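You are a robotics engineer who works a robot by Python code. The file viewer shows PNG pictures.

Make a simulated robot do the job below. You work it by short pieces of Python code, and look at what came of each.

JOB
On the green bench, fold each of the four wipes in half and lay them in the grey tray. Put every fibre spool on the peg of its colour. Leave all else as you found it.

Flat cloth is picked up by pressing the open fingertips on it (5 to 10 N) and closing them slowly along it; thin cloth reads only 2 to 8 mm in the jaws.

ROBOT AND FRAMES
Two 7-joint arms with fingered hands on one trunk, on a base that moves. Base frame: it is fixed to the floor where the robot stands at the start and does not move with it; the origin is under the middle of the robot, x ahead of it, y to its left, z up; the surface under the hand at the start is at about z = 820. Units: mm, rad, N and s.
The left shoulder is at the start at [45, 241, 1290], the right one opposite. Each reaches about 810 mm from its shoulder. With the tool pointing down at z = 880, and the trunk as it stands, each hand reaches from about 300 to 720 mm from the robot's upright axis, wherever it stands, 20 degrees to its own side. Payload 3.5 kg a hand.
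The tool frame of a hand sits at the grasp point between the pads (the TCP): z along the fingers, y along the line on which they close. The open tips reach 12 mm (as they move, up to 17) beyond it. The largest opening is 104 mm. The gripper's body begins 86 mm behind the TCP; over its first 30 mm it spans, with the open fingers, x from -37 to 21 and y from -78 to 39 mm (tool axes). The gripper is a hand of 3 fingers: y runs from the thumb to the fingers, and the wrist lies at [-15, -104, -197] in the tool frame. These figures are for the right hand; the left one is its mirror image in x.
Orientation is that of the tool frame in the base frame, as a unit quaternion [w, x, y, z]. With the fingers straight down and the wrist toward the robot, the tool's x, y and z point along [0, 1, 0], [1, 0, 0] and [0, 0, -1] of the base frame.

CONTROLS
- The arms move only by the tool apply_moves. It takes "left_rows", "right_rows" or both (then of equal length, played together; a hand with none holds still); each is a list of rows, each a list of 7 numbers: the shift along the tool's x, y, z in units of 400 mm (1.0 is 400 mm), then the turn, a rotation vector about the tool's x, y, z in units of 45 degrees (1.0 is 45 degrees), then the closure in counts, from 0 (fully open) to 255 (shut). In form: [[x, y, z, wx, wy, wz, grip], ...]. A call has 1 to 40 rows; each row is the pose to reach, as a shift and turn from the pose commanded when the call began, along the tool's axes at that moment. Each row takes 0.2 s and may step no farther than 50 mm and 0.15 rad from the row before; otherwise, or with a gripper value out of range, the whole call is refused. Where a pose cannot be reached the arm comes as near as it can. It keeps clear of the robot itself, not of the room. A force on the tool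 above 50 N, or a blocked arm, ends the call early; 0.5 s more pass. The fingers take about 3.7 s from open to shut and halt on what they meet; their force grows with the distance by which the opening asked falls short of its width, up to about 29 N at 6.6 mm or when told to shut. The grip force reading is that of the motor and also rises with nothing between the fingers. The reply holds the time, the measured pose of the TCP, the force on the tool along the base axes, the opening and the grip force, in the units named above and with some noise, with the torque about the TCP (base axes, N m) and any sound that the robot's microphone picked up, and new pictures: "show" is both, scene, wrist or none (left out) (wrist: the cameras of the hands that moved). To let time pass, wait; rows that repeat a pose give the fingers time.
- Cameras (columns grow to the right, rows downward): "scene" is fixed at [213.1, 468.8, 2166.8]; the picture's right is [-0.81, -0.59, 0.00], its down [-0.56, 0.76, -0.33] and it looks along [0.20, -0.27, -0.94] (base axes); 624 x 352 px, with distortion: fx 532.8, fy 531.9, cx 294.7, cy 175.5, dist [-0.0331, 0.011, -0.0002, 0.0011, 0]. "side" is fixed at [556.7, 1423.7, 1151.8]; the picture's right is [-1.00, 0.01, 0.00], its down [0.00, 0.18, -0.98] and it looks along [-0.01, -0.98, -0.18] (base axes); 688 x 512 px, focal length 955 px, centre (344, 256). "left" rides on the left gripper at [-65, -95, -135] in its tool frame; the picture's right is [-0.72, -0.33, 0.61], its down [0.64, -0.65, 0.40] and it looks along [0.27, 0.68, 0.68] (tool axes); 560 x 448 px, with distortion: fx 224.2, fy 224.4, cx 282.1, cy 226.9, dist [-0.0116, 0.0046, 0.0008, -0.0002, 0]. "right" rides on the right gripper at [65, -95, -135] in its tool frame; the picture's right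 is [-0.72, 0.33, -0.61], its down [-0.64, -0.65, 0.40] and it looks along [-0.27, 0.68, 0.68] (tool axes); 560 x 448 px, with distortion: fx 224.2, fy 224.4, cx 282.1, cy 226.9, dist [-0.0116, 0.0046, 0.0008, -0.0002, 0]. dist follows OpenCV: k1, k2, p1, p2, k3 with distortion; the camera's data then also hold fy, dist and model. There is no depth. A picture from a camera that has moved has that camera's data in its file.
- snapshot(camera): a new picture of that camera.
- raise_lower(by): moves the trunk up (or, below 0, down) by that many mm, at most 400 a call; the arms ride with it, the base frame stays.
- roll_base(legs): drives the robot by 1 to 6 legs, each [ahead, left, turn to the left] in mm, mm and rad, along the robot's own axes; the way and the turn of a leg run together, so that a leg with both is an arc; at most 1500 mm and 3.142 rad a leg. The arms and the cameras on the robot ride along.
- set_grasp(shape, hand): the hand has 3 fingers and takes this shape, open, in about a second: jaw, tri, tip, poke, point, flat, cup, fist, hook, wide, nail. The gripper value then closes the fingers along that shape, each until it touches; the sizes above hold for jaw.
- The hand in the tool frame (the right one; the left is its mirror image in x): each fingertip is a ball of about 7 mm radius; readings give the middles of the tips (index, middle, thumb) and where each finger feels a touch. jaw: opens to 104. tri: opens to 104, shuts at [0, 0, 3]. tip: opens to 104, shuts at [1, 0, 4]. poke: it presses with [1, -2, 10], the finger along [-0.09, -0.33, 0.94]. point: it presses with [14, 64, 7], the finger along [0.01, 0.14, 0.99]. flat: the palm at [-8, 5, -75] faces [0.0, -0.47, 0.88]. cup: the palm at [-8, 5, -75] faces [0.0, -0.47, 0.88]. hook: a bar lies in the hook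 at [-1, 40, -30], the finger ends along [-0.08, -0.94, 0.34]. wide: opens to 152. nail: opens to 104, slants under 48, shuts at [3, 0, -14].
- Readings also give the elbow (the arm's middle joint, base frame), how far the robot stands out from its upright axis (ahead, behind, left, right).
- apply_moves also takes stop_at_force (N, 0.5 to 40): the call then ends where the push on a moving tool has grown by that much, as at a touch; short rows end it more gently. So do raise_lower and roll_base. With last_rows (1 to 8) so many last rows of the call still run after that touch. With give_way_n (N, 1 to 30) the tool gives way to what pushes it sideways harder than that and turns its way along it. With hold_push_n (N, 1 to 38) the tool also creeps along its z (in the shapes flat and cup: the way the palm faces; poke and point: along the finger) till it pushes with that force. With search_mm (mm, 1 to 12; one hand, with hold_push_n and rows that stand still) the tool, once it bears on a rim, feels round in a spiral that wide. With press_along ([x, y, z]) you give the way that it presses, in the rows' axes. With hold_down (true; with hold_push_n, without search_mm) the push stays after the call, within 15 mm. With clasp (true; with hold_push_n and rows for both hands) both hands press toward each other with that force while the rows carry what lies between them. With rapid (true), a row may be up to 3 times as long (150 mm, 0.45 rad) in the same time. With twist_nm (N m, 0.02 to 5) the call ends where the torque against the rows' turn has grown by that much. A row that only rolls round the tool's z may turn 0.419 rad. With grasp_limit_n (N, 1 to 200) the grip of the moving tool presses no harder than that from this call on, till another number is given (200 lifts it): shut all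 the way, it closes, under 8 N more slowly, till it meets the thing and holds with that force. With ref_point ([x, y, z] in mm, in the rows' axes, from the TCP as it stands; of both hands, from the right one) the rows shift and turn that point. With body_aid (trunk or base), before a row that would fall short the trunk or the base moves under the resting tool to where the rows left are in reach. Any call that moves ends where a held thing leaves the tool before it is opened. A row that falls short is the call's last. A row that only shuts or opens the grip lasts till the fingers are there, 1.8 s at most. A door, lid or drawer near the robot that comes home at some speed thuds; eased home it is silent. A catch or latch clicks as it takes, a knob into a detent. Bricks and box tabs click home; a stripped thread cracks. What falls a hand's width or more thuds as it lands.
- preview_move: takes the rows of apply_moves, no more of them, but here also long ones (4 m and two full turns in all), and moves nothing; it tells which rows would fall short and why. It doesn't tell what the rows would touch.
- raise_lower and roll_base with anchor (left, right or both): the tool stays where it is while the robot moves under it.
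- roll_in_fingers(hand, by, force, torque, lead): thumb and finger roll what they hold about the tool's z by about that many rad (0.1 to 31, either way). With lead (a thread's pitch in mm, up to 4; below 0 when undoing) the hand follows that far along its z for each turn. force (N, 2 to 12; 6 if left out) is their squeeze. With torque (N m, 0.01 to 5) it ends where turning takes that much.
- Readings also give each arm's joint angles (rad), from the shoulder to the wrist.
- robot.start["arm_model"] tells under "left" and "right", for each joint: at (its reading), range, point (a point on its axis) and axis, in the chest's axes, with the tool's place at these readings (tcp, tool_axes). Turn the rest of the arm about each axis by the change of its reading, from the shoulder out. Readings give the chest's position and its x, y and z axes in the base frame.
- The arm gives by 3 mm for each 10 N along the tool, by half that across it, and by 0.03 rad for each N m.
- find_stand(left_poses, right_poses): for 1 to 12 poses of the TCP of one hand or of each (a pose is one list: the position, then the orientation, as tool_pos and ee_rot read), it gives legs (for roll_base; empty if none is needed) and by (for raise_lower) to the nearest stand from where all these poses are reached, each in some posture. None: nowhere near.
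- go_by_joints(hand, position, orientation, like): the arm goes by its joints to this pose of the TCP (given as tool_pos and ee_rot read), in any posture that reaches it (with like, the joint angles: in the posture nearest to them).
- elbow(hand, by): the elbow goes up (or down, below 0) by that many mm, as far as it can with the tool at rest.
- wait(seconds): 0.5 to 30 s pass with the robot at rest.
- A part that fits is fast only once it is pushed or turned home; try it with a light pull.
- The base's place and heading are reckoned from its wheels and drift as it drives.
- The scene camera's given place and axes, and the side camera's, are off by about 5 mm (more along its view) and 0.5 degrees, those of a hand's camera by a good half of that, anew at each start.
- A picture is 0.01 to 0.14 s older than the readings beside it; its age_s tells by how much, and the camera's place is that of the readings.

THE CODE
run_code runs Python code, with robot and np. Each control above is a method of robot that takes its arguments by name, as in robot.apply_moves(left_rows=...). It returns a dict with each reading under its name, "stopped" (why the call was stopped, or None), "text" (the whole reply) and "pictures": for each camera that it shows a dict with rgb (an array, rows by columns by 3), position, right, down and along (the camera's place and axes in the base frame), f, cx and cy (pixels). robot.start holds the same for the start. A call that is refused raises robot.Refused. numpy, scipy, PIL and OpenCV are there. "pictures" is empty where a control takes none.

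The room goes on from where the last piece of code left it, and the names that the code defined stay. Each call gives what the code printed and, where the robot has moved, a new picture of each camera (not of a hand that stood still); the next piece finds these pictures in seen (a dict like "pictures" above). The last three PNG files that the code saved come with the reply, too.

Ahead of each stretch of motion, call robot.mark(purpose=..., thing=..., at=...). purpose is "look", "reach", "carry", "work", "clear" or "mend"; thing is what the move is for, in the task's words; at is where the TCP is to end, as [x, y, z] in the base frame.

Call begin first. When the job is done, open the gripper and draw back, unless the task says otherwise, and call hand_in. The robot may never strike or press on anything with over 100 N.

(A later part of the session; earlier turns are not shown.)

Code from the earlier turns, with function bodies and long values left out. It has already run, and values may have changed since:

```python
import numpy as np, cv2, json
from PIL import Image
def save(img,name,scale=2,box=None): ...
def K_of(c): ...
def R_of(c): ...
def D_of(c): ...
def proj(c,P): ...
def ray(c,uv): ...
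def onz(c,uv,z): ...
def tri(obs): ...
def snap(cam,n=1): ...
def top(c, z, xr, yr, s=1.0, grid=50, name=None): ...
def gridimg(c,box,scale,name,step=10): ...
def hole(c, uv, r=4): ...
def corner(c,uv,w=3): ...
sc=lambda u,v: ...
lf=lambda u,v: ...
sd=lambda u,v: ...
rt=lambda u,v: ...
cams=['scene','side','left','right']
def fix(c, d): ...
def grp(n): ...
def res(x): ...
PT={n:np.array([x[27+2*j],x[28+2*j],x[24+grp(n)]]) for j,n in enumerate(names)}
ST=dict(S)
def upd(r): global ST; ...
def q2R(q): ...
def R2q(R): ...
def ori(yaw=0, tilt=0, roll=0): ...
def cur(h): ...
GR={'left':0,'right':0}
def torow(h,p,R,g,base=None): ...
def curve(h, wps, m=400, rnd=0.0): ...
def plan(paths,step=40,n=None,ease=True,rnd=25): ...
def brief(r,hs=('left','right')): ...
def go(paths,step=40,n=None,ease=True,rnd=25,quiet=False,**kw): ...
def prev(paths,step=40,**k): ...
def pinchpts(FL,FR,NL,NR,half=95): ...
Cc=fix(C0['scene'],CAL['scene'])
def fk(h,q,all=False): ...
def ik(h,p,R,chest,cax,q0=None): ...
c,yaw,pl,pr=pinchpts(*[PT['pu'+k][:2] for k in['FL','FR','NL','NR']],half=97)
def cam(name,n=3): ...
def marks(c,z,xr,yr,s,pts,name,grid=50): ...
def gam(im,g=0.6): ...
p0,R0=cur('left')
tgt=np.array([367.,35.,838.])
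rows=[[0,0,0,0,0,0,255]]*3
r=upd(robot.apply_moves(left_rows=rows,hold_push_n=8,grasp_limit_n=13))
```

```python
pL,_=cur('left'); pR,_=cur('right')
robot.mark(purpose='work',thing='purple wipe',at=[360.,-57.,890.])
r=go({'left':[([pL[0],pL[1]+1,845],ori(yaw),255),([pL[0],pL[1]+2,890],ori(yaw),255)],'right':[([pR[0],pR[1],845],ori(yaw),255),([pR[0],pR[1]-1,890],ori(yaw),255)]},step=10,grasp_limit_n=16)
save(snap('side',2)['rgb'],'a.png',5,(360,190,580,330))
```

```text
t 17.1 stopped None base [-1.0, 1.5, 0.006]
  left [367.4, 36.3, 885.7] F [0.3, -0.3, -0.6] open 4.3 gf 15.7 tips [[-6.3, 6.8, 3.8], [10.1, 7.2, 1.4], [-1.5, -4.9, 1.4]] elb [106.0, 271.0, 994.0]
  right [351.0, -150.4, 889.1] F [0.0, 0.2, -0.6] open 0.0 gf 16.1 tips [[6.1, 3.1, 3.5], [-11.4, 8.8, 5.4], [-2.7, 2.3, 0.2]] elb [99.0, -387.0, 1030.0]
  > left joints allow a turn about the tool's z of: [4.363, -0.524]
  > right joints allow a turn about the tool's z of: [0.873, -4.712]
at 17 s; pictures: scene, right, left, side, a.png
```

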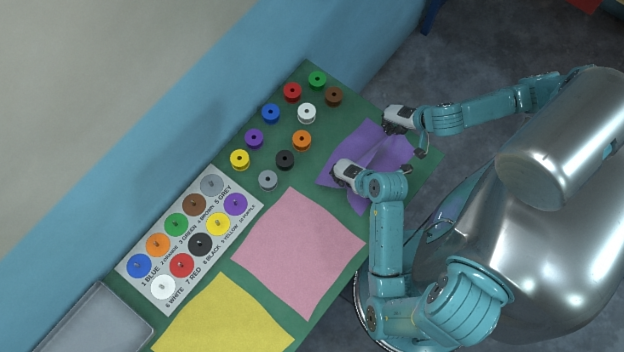

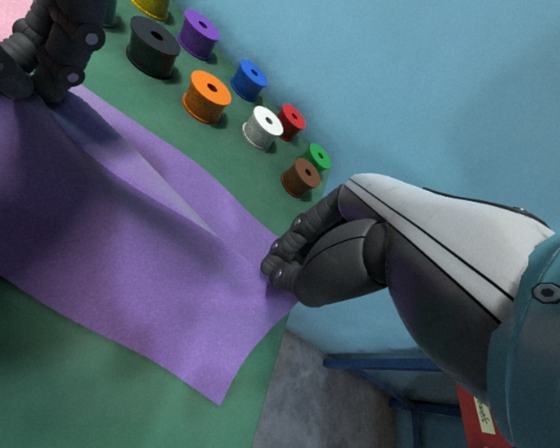

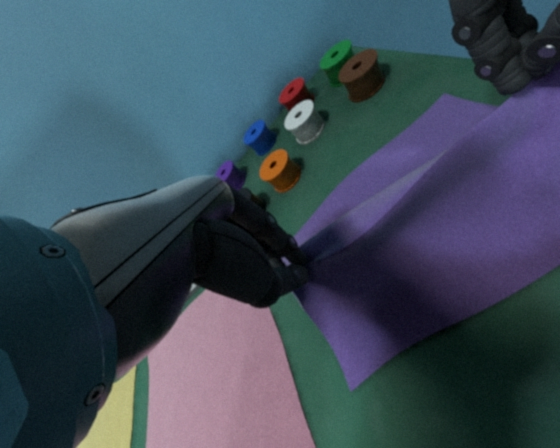

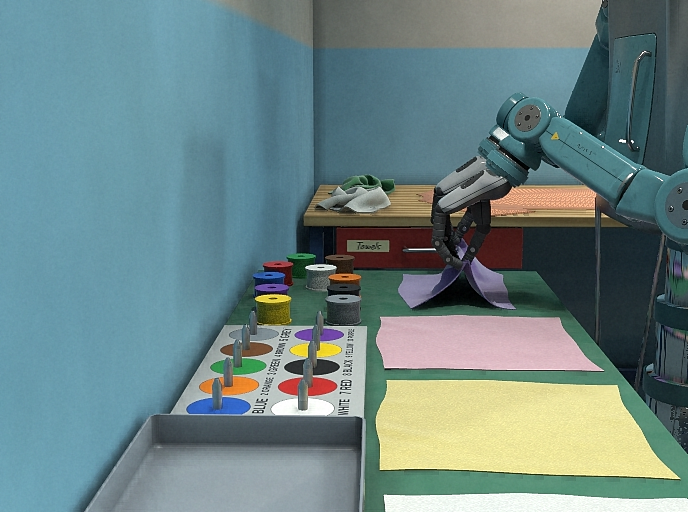

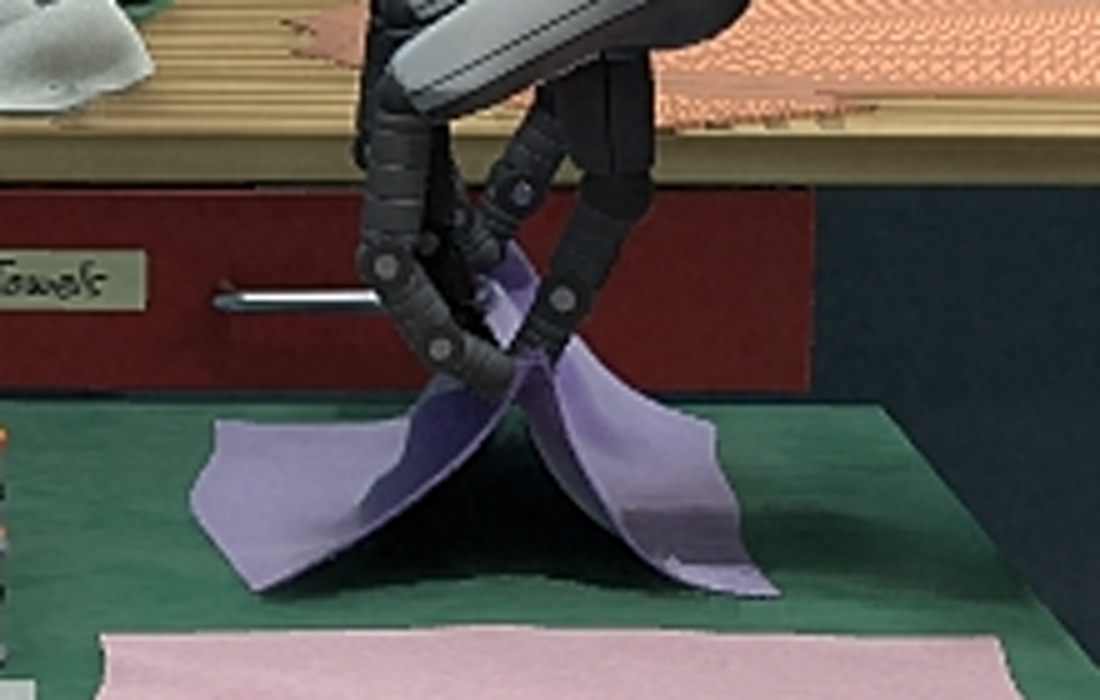

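```python
TY=-2.35
def pair(c,yaw,tilt,half,g=255,dl=(0,0,0),dr=(0,0,0)):
    u=np.array([-np.sin(np.radians(yaw)),np.cos(np.radians(yaw)),0]); c=np.array(c,float)
    return (c+half*u+dl,ori(yaw,tilt),g),(c-half*u+dr,ori(yaw,tilt),g)
def both(lst):
    return {'left':[w[0] for w in lst],'right':[w[1] for w in lst]}
H=94.0
robot.mark(purpose='work',thing='purple wipe',at=[420.,10.,990.])
r=go(both([pair([360,-57,950],yaw,0,H),pair([420,10,990],TY,8,H)]),step=22)
save(snap('side',2)['rgb'],'a.png',4,(300,100,580,330))
```

```text
t 19.9 stopped None base [-1.0, 1.5, 0.006]
  left [424.4, 103.8, 990.4] F [-0.4, 0.0, -0.7] open 1.1 gf 15.9 tips [[-7.6, 6.5, 4.2], [11.3, 7.9, 3.0], [-0.4, -4.2, 1.2]] elb [147.0, 301.0, 1011.0]
  right [415.6, -83.1, 989.8] F [-0.2, 0.0, 0.1] open 0.0 gf 16.2 tips [[6.1, 3.1, 3.5], [-11.4, 8.8, 5.4], [-2.7, 2.3, 0.2]] elb [186.0, -316.0, 1032.0]
  > left joints allow a turn about the tool's z of: [4.363, -0.698]
  > right joints allow a turn about the tool's z of: [0.698, -4.538]
at 20 s; pictures: scene, right, left, side, a.png
```

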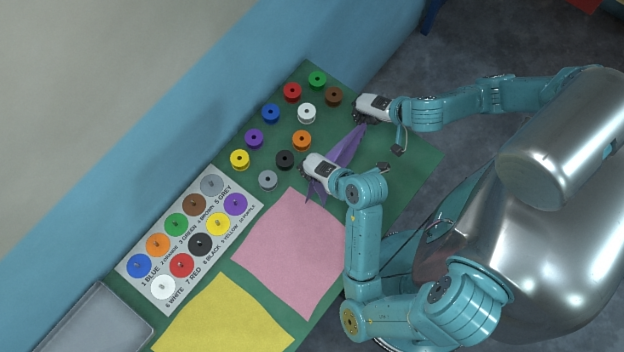

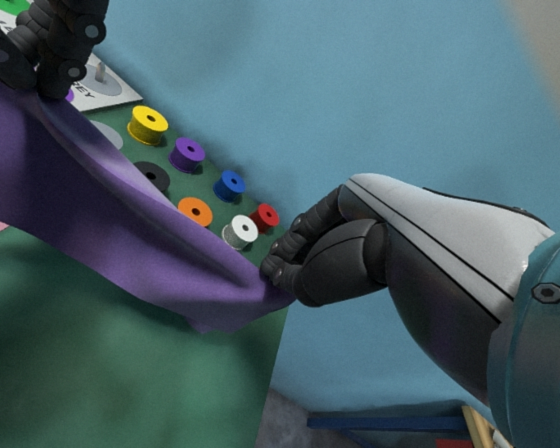

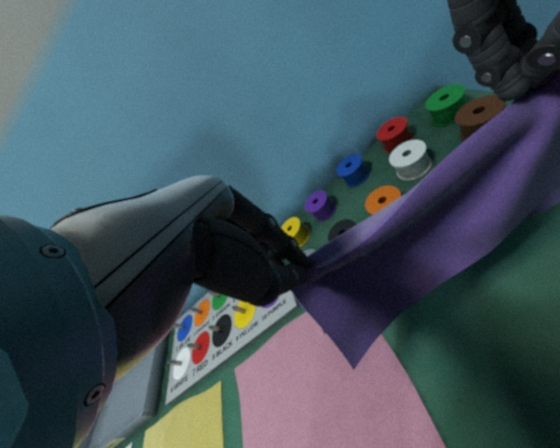

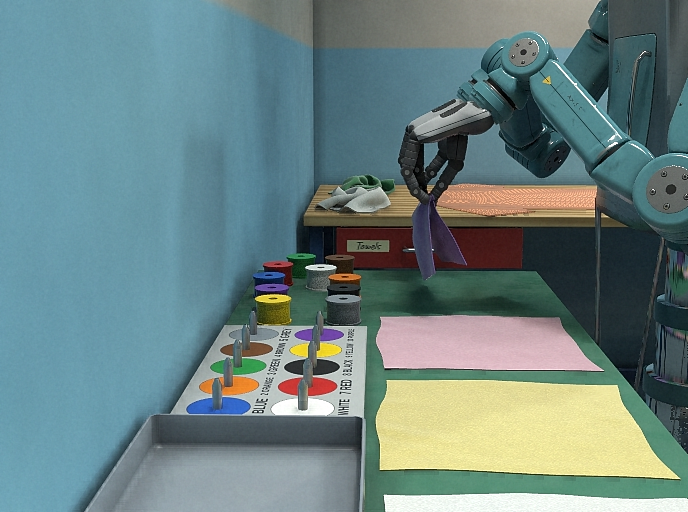

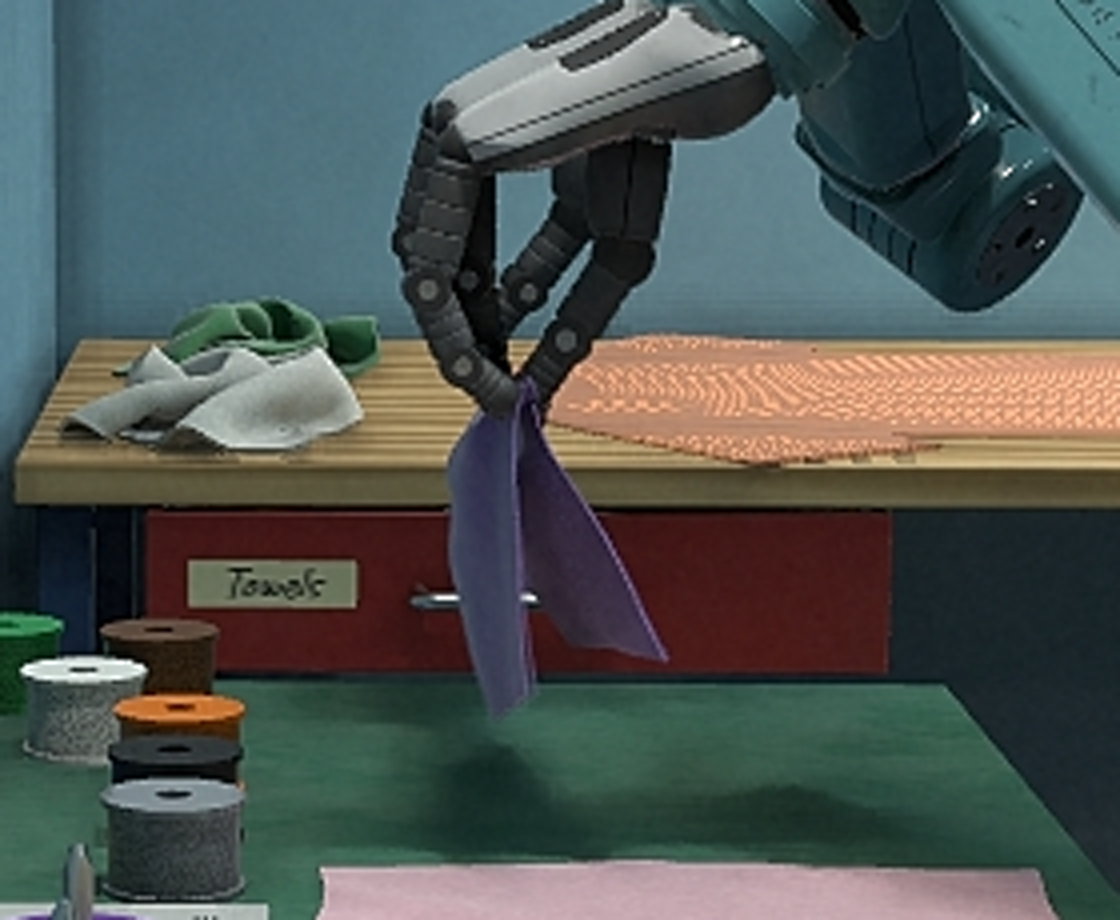

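```python
print('wall/floor',onz(Cc,[(360,94),(400,52)],0).round(0))
def drive(x,y,h=None,**kw):
    bx,by,bh=ST['robot x, y, heading']; d=np.array([x-bx,y-by]); cs,sn=np.cos(bh),np.sin(bh)
    leg=[float(cs*d[0]+sn*d[1]),float(-sn*d[0]+cs*d[1]),0.0 if h is None else float(h-bh)]
    r=upd(robot.roll_base(legs=[leg],**kw)); brief(r); return r
robot.mark(purpose='carry',thing='purple wipe',at=[450.,750.,990.])
r=drive(30,745)
```

```text
wall/floor [[ 669. -651.    0.]
 [ 642. -950.    0.]]
t 24.1 stopped None base [31.7, 740.2, 0.01]
  left [455.1, 849.0, 990.4] F [-0.4, 0.1, -0.3] open 1.1 gf 15.5 tips [[-7.6, 6.5, 4.2], [11.3, 7.9, 3.0], [-0.4, -4.2, 1.2]] elb [177.0, 1043.0, 1011.0]
  right [448.4, 661.6, 990.1] F [0.3, 0.7, 0.2] open 0.0 gf 16.1 tips [[6.1, 3.1, 3.5], [-11.4, 8.8, 5.4], [-2.7, 2.3, 0.2]] elb [221.0, 426.0, 1032.0]
at 24 s; pictures: scene, right, left, side
```

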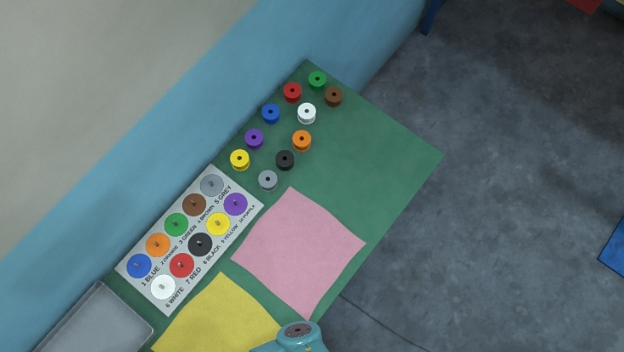

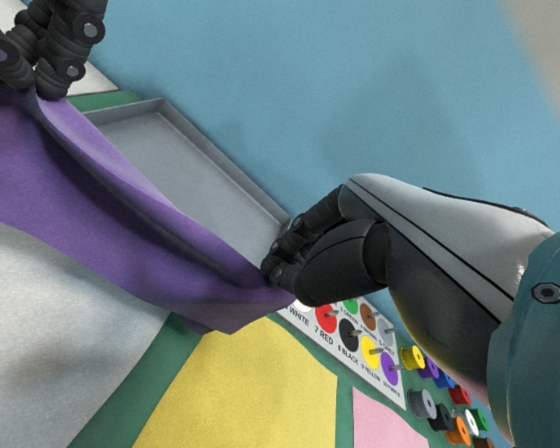

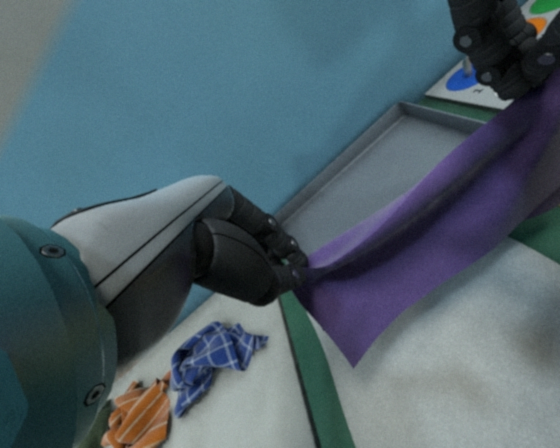

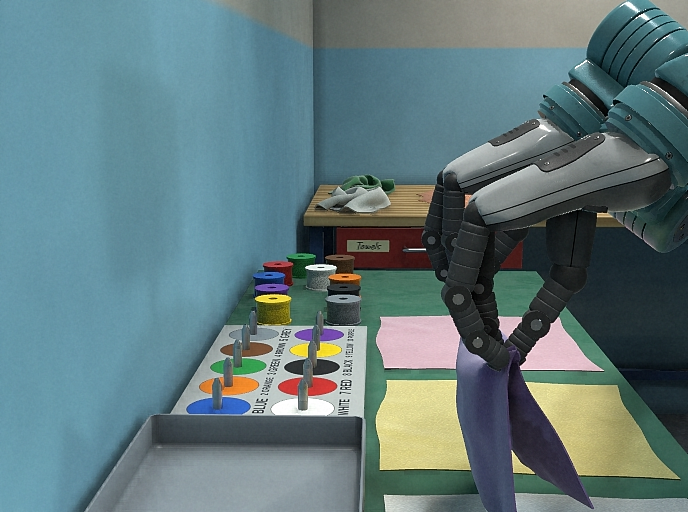

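```python
A={k:cam(k) for k in cams}
Cc=A['scene']
rim=[(722.6,596.8),(528.9,606.5),(731,793),(536.5,795)]
ims=[marks(A[k],852.5,(480,780),(540,1000),2,rim,'t.png') for k in('left','right')]
Image.fromarray(np.hstack(ims)).save('a.png')
pts=[PT[k] for k in PT if k[:2] in('ye','pi','wh')]
ims=[marks(A[k],821,(220,560),(330,1020),2,pts,'t.png') for k in('left','right')]
Image.fromarray(np.vstack(ims)).save('b.png')
im=A['side']['rgb'].copy(); im=cv2.resize(im,None,fx=2,fy=2,interpolation=cv2.INTER_CUBIC)
def tips(h):
    p,R=cur(h); return p+R.apply(np.array(ST[h+'_fingertips']))
for h in('left','right'):
    for uv in proj(A['side'],tips(h)): cv2.circle(im,(int(uv[0]*2+.5),int(uv[1]*2+.5)),3,(255,0,0),-1)
Image.fromarray(im[300:,700:]).save('c.png')
```

```text
at 25 s; pictures: t.png, b.png, c.png
```

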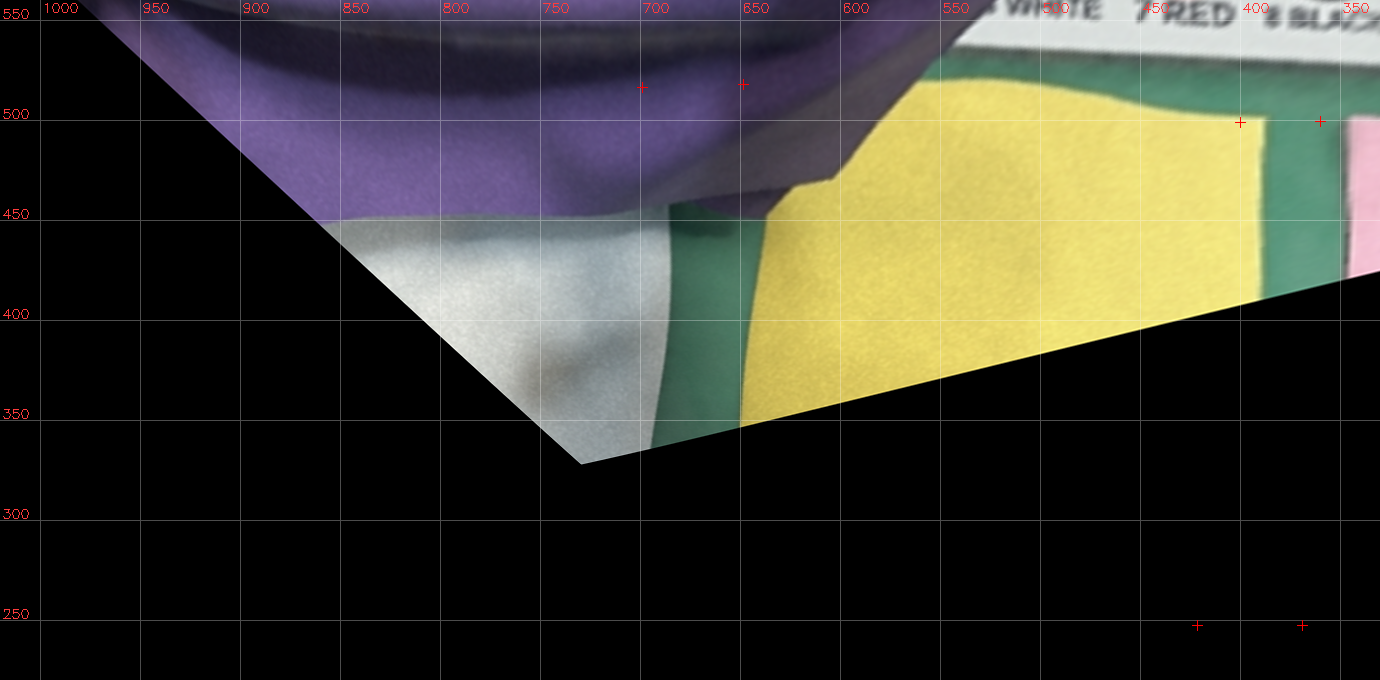

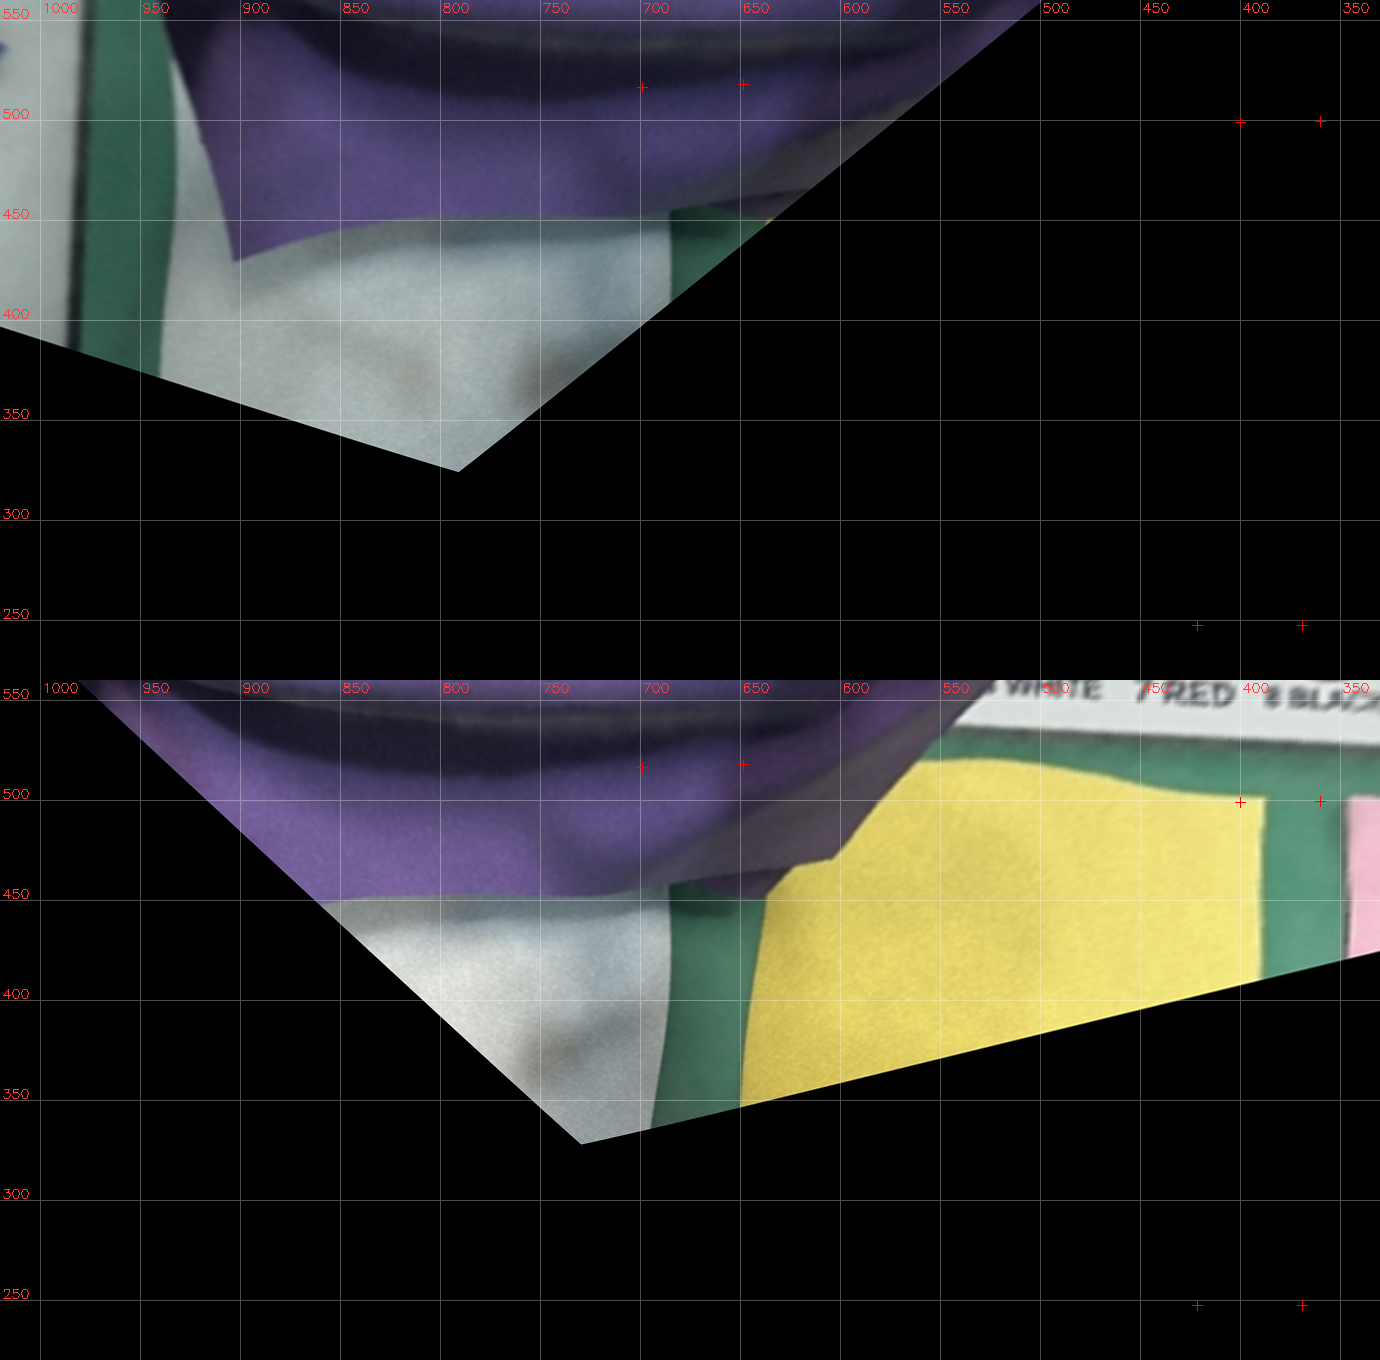

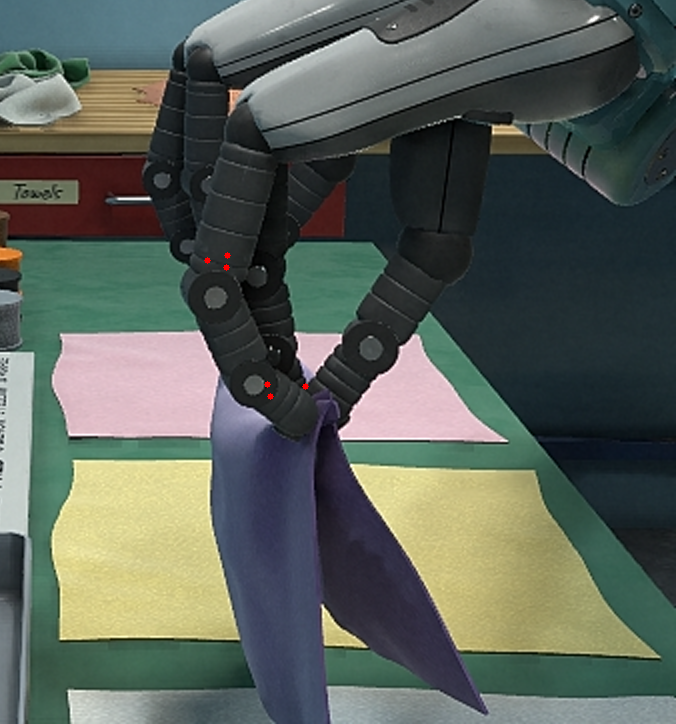

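```python
ims=[marks(A[k],852.5,(480,780),(540,1000),2,rim,'t.png') for k in('left','right')]
Image.fromarray(np.hstack(ims)).save('t.png')
pts=[PT[k] for k in PT if k[:2] in('bd',)]
ims=[marks(A[k],828,(490,750),(160,620),2,pts,'b.png') for k in('scene','right')]
Image.fromarray(np.hstack(ims)).save('b.png')
```

```text
at 25 s; pictures: t.png, b.png
```

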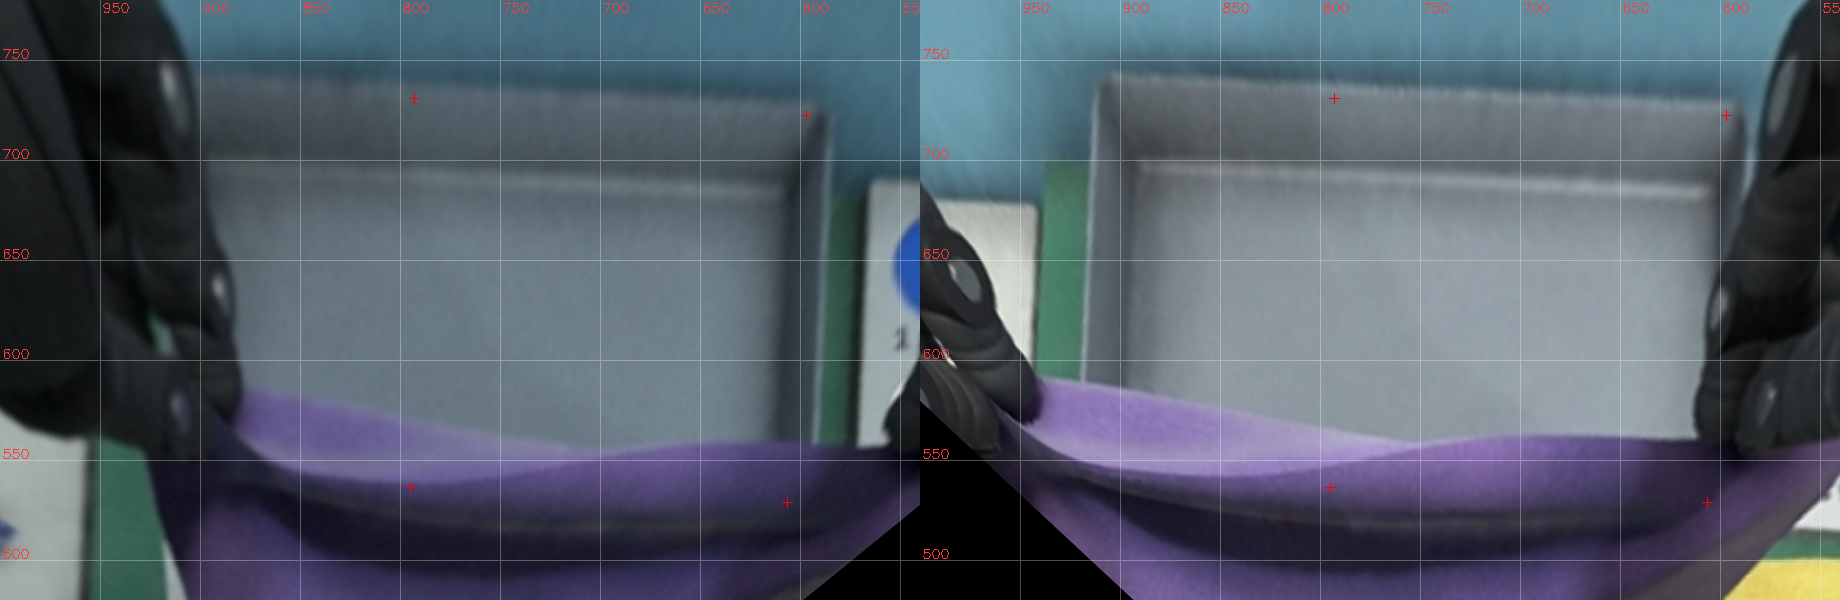

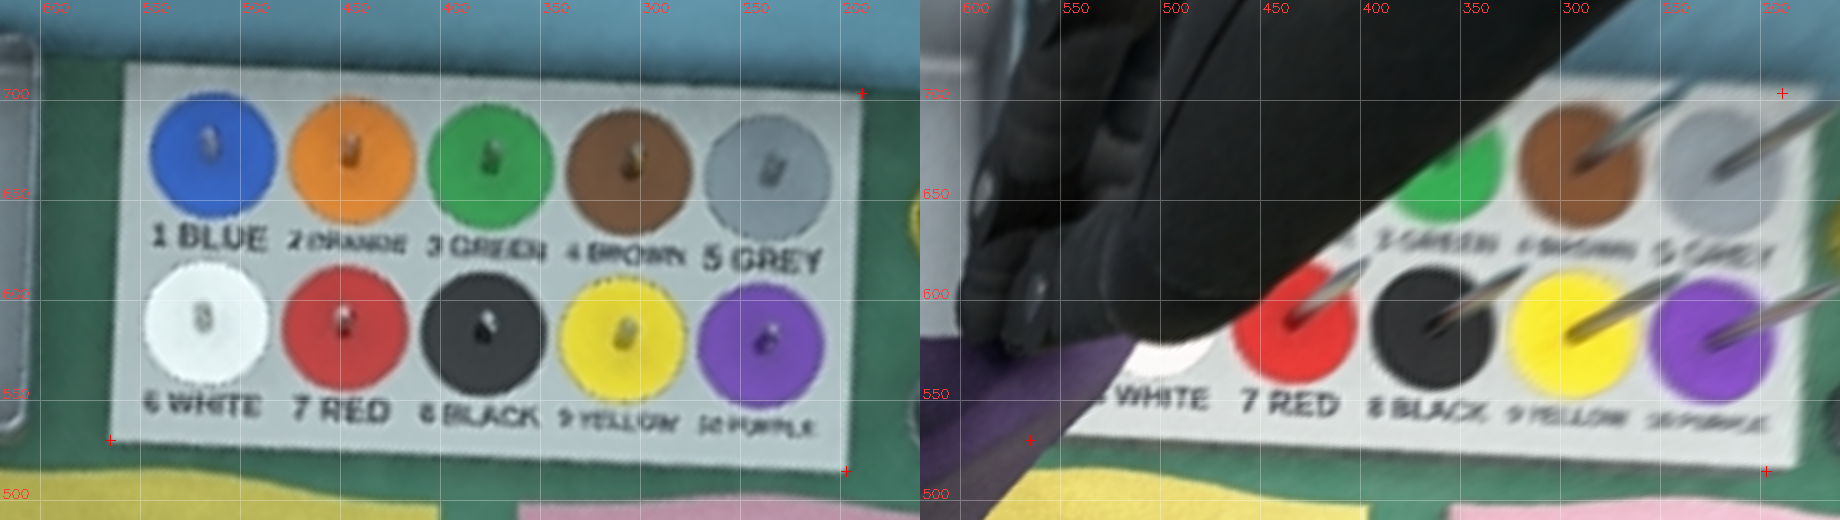

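```python
def tp(x,z,yc=752.): return [x,yc-(x-637)*0.043,z]
path=both([pair(tp(530,955),-2.5,12,95),pair(tp(580,918),-2.5,15,96),pair(tp(630,884),-2.5,15,96),pair(tp(668,858),-2.5,15,96)])
prev(both([pair(tp(580,918),-2.5,15,96),pair(tp(682,842),-2.5,15,96)]))
```

```text
10 rows: every row is in reach
left fingertips at the last pose, as now bent (base frame): [[693.0, 837.0, 840.0], [694.0, 856.0, 841.0], [683.0, 845.0, 840.0]]
right fingertips at the last pose, as now bent (base frame): [[682.0, 659.0, 839.0], [687.0, 641.0, 839.0], [680.0, 650.0, 842.0]]
at 25 s; pictures: scene, side
```

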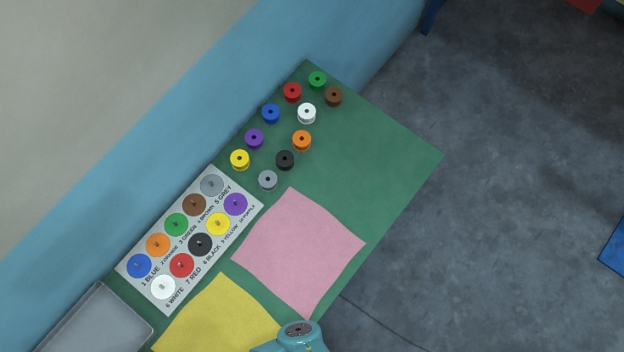

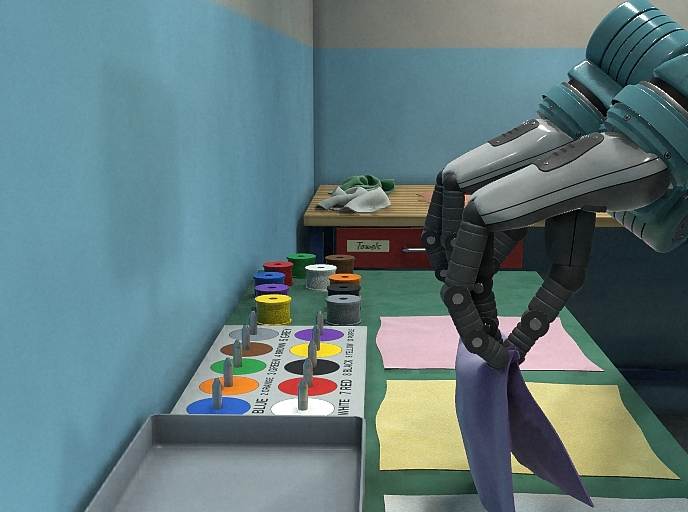

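```python
robot.mark(purpose='carry',thing='purple wipe',at=tp(668,858))
r=go(path,step=20)
A={k:cam(k,2) for k in ('left','right','side')}
ims=[marks(A[k],826,(480,780),(540,1000),2,[],'t.png') for k in('left','right')]
Image.fromarray(np.hstack(ims)).save('t.png')
```

```text
t 29.3 stopped None base [31.7, 739.7, 0.01]
  left [672.4, 844.7, 858.2] F [-0.4, 0.4, -0.2] open 1.1 gf 15.6 tips [[-8.0, 4.9, 4.1], [11.3, 7.9, 3.0], [-0.4, -4.2, 1.2]] elb [274.0, 992.0, 1062.0]
  right [663.8, 653.5, 858.2] F [-0.1, 0.8, 0.5] open 0.0 gf 16.0 tips [[6.1, 3.1, 3.5], [-11.4, 8.8, 5.4], [-2.7, 2.3, 0.2]] elb [285.0, 487.0, 1067.0]
  > left joints allow a turn about the tool's z of: [0.698, -0.873]
  > right joints allow a turn about the tool's z of: [0.873, -0.698]
at 29 s; pictures: scene, right, left, side, t.png
```

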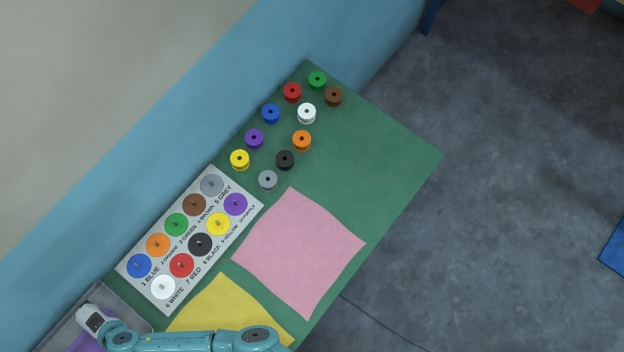

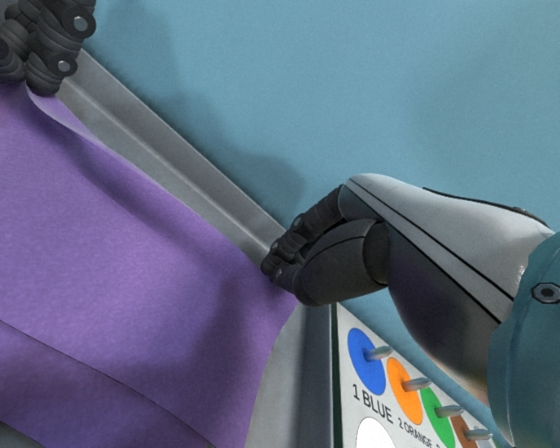

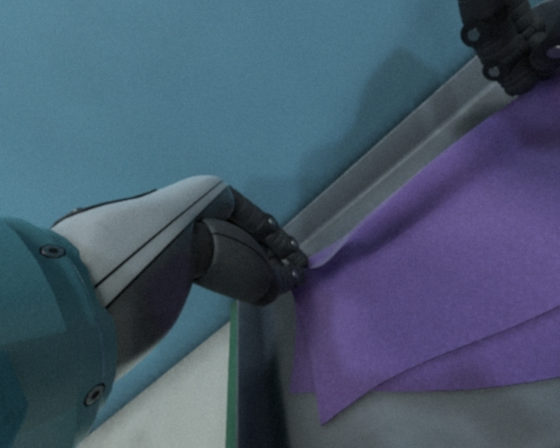

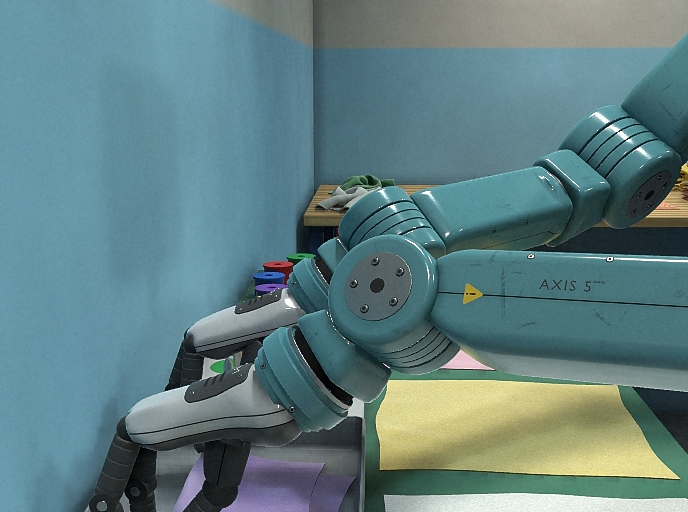

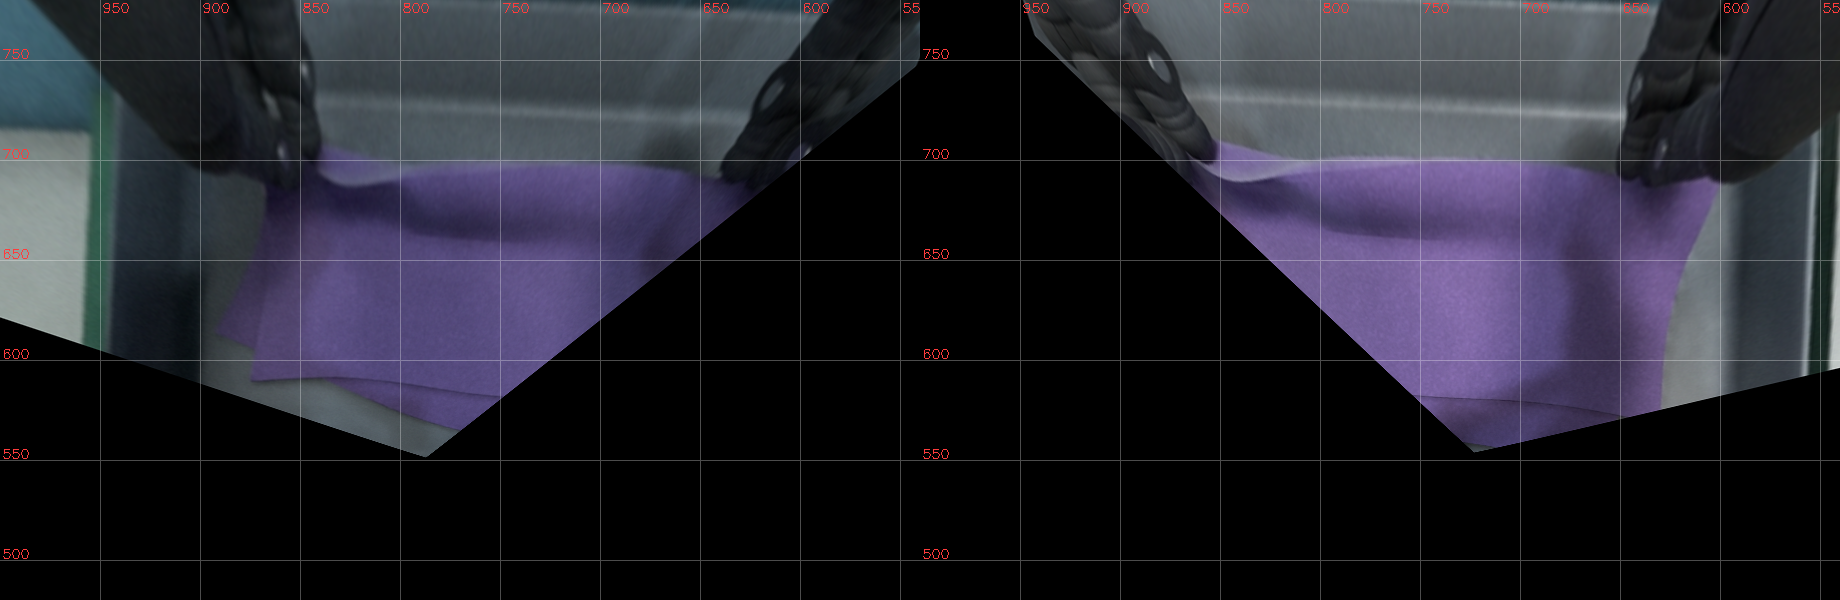

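```python
robot.mark(purpose='carry',thing='purple wipe',at=tp(684,841))
r=go(both([pair(tp(684,841),-2.5,15,96)]),step=8)
A={k:cam(k,2) for k in ('left','right','side')}
ims=[marks(A[k],826,(520,780),(560,960),2.2,[],'t.png') for k in('left','right')]
Image.fromarray(np.hstack(ims)).save('t.png')
```

```text
t 30.9 stopped None base [31.7, 739.7, 0.01]
  left [688.6, 844.5, 843.9] F [-1.2, -1.1, 4.8] open 1.0 gf 15.6 tips [[-8.0, 4.9, 4.1], [11.3, 7.9, 3.0], [-0.4, -4.2, 1.2]] elb [289.0, 974.0, 1075.0]
  right [679.7, 654.4, 840.9] F [-1.2, 1.1, 1.0] open 0.0 gf 16.2 tips [[6.1, 3.1, 3.5], [-11.4, 8.0, 5.4], [-2.7, 2.3, 0.2]] elb [296.0, 508.0, 1078.0]
  > left joints allow a turn about the tool's z of: [0.349, -0.698]
  > right joints allow a turn about the tool's z of: [0.524, -0.524]
at 31 s; pictures: scene, right, left, side, t.png
```

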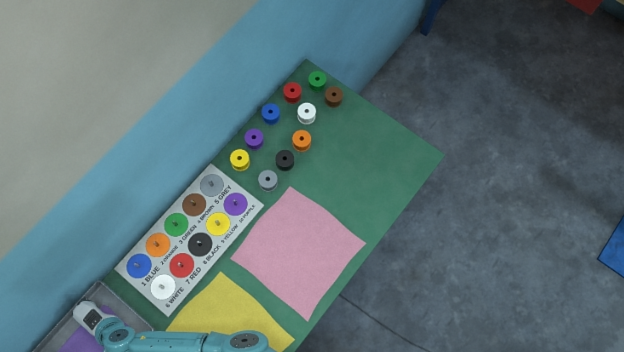

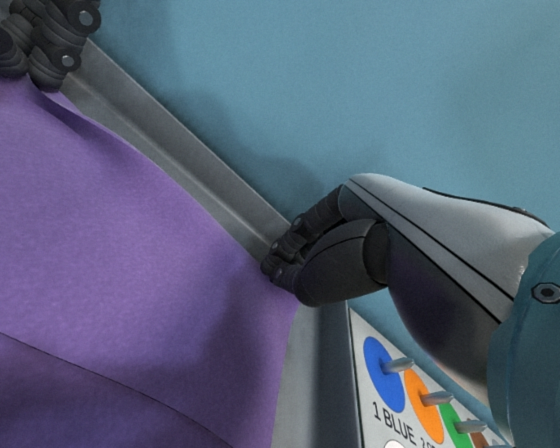

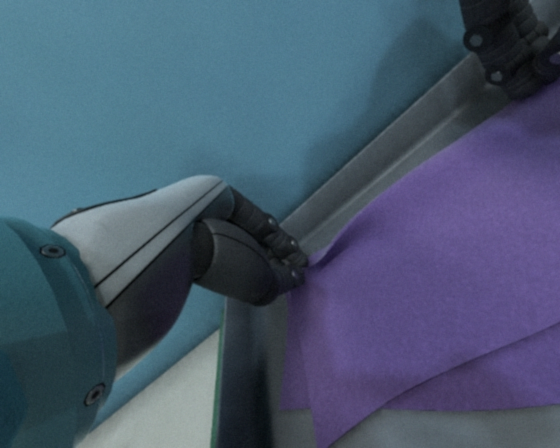

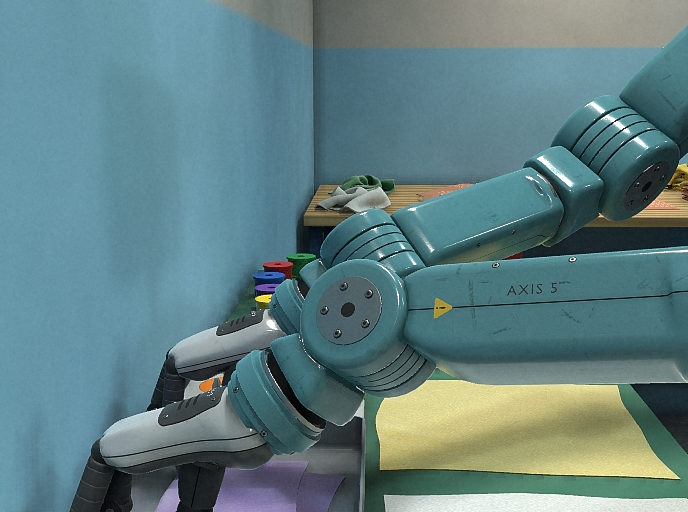

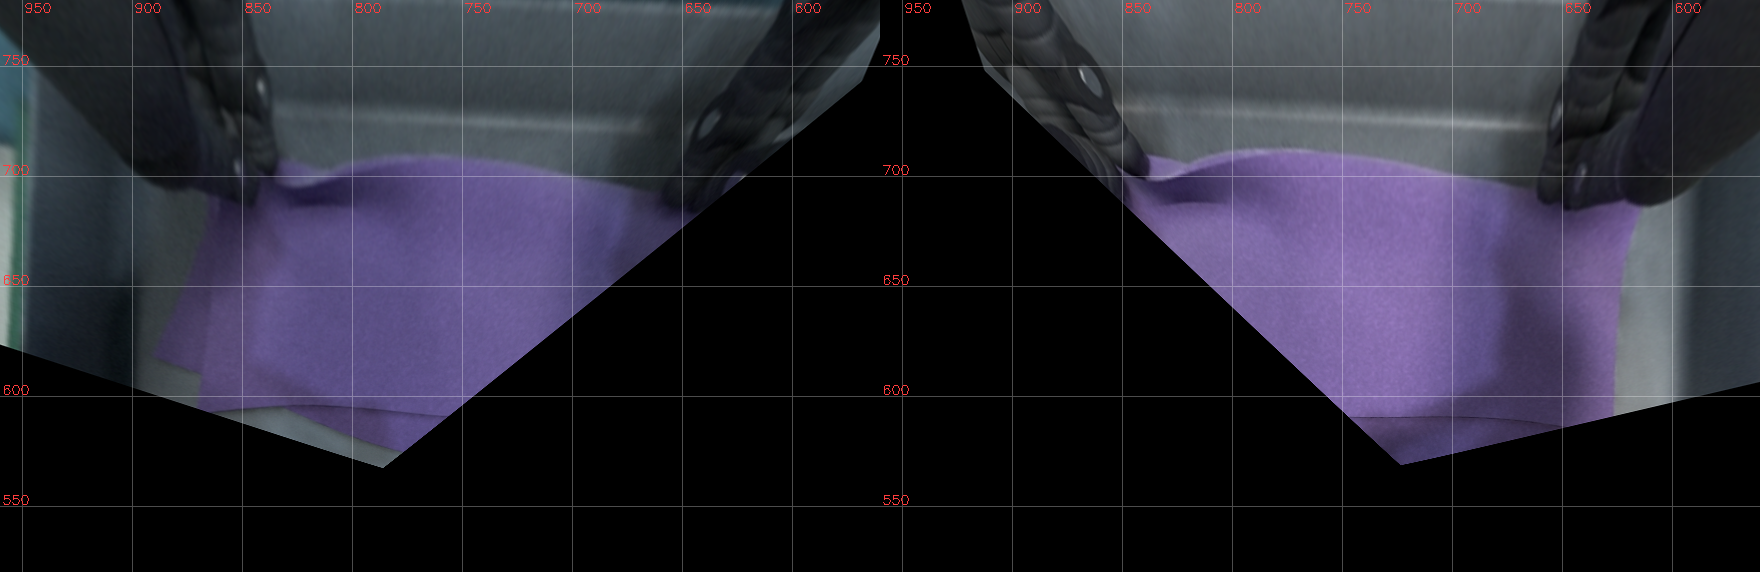

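```python
robot.mark(purpose='clear',thing='purple wipe',at=tp(640,925))
rows=[[0,0,0,0,0,0,205]]
lst=both([pair(tp(683,848),-2.5,15,96,205),pair(tp(678,868),-2.5,15,96,200),pair(tp(630,930),-2.5,15,96,170)])
GR.update(left=205,right=205)
rr,_=plan(lst,step=16,rnd=8)
r=upd(robot.apply_moves(left_rows=rows+rr['left_rows'],right_rows=rows+rr['right_rows'])); brief(r); GR.update(left=170,right=170)
A={k:cam(k,2) for k in ('left','right','side')}
ims=[marks(A[k],828,(520,780),(560,960),2.2,[],'t.png') for k in('left','right')]
Image.fromarray(np.hstack(ims)).save('t.png')
```

```text
t 35.2 stopped None base [31.7, 739.7, 0.01]
  left [633.7, 850.5, 926.7] F [0.1, 1.0, -0.7] open 33.4 gf 0.0 tips [[-5.4, 23.8, 4.1], [11.0, 24.4, 3.3], [-0.2, -25.7, 2.7]] elb [253.0, 1023.0, 1048.0]
  right [625.4, 656.5, 929.0] F [0.5, 0.6, -0.4] open 32.2 gf 0.2 tips [[6.3, 23.9, 3.9], [-11.1, 24.6, 4.6], [-0.6, -24.4, 3.0]] elb [269.0, 459.0, 1057.0]
  > left joints allow a turn about the tool's z of: [1.745, -1.571]
  > right joints allow a turn about the tool's z of: [1.571, -2.094]
at 35 s; pictures: scene, right, left, side, t.png
```

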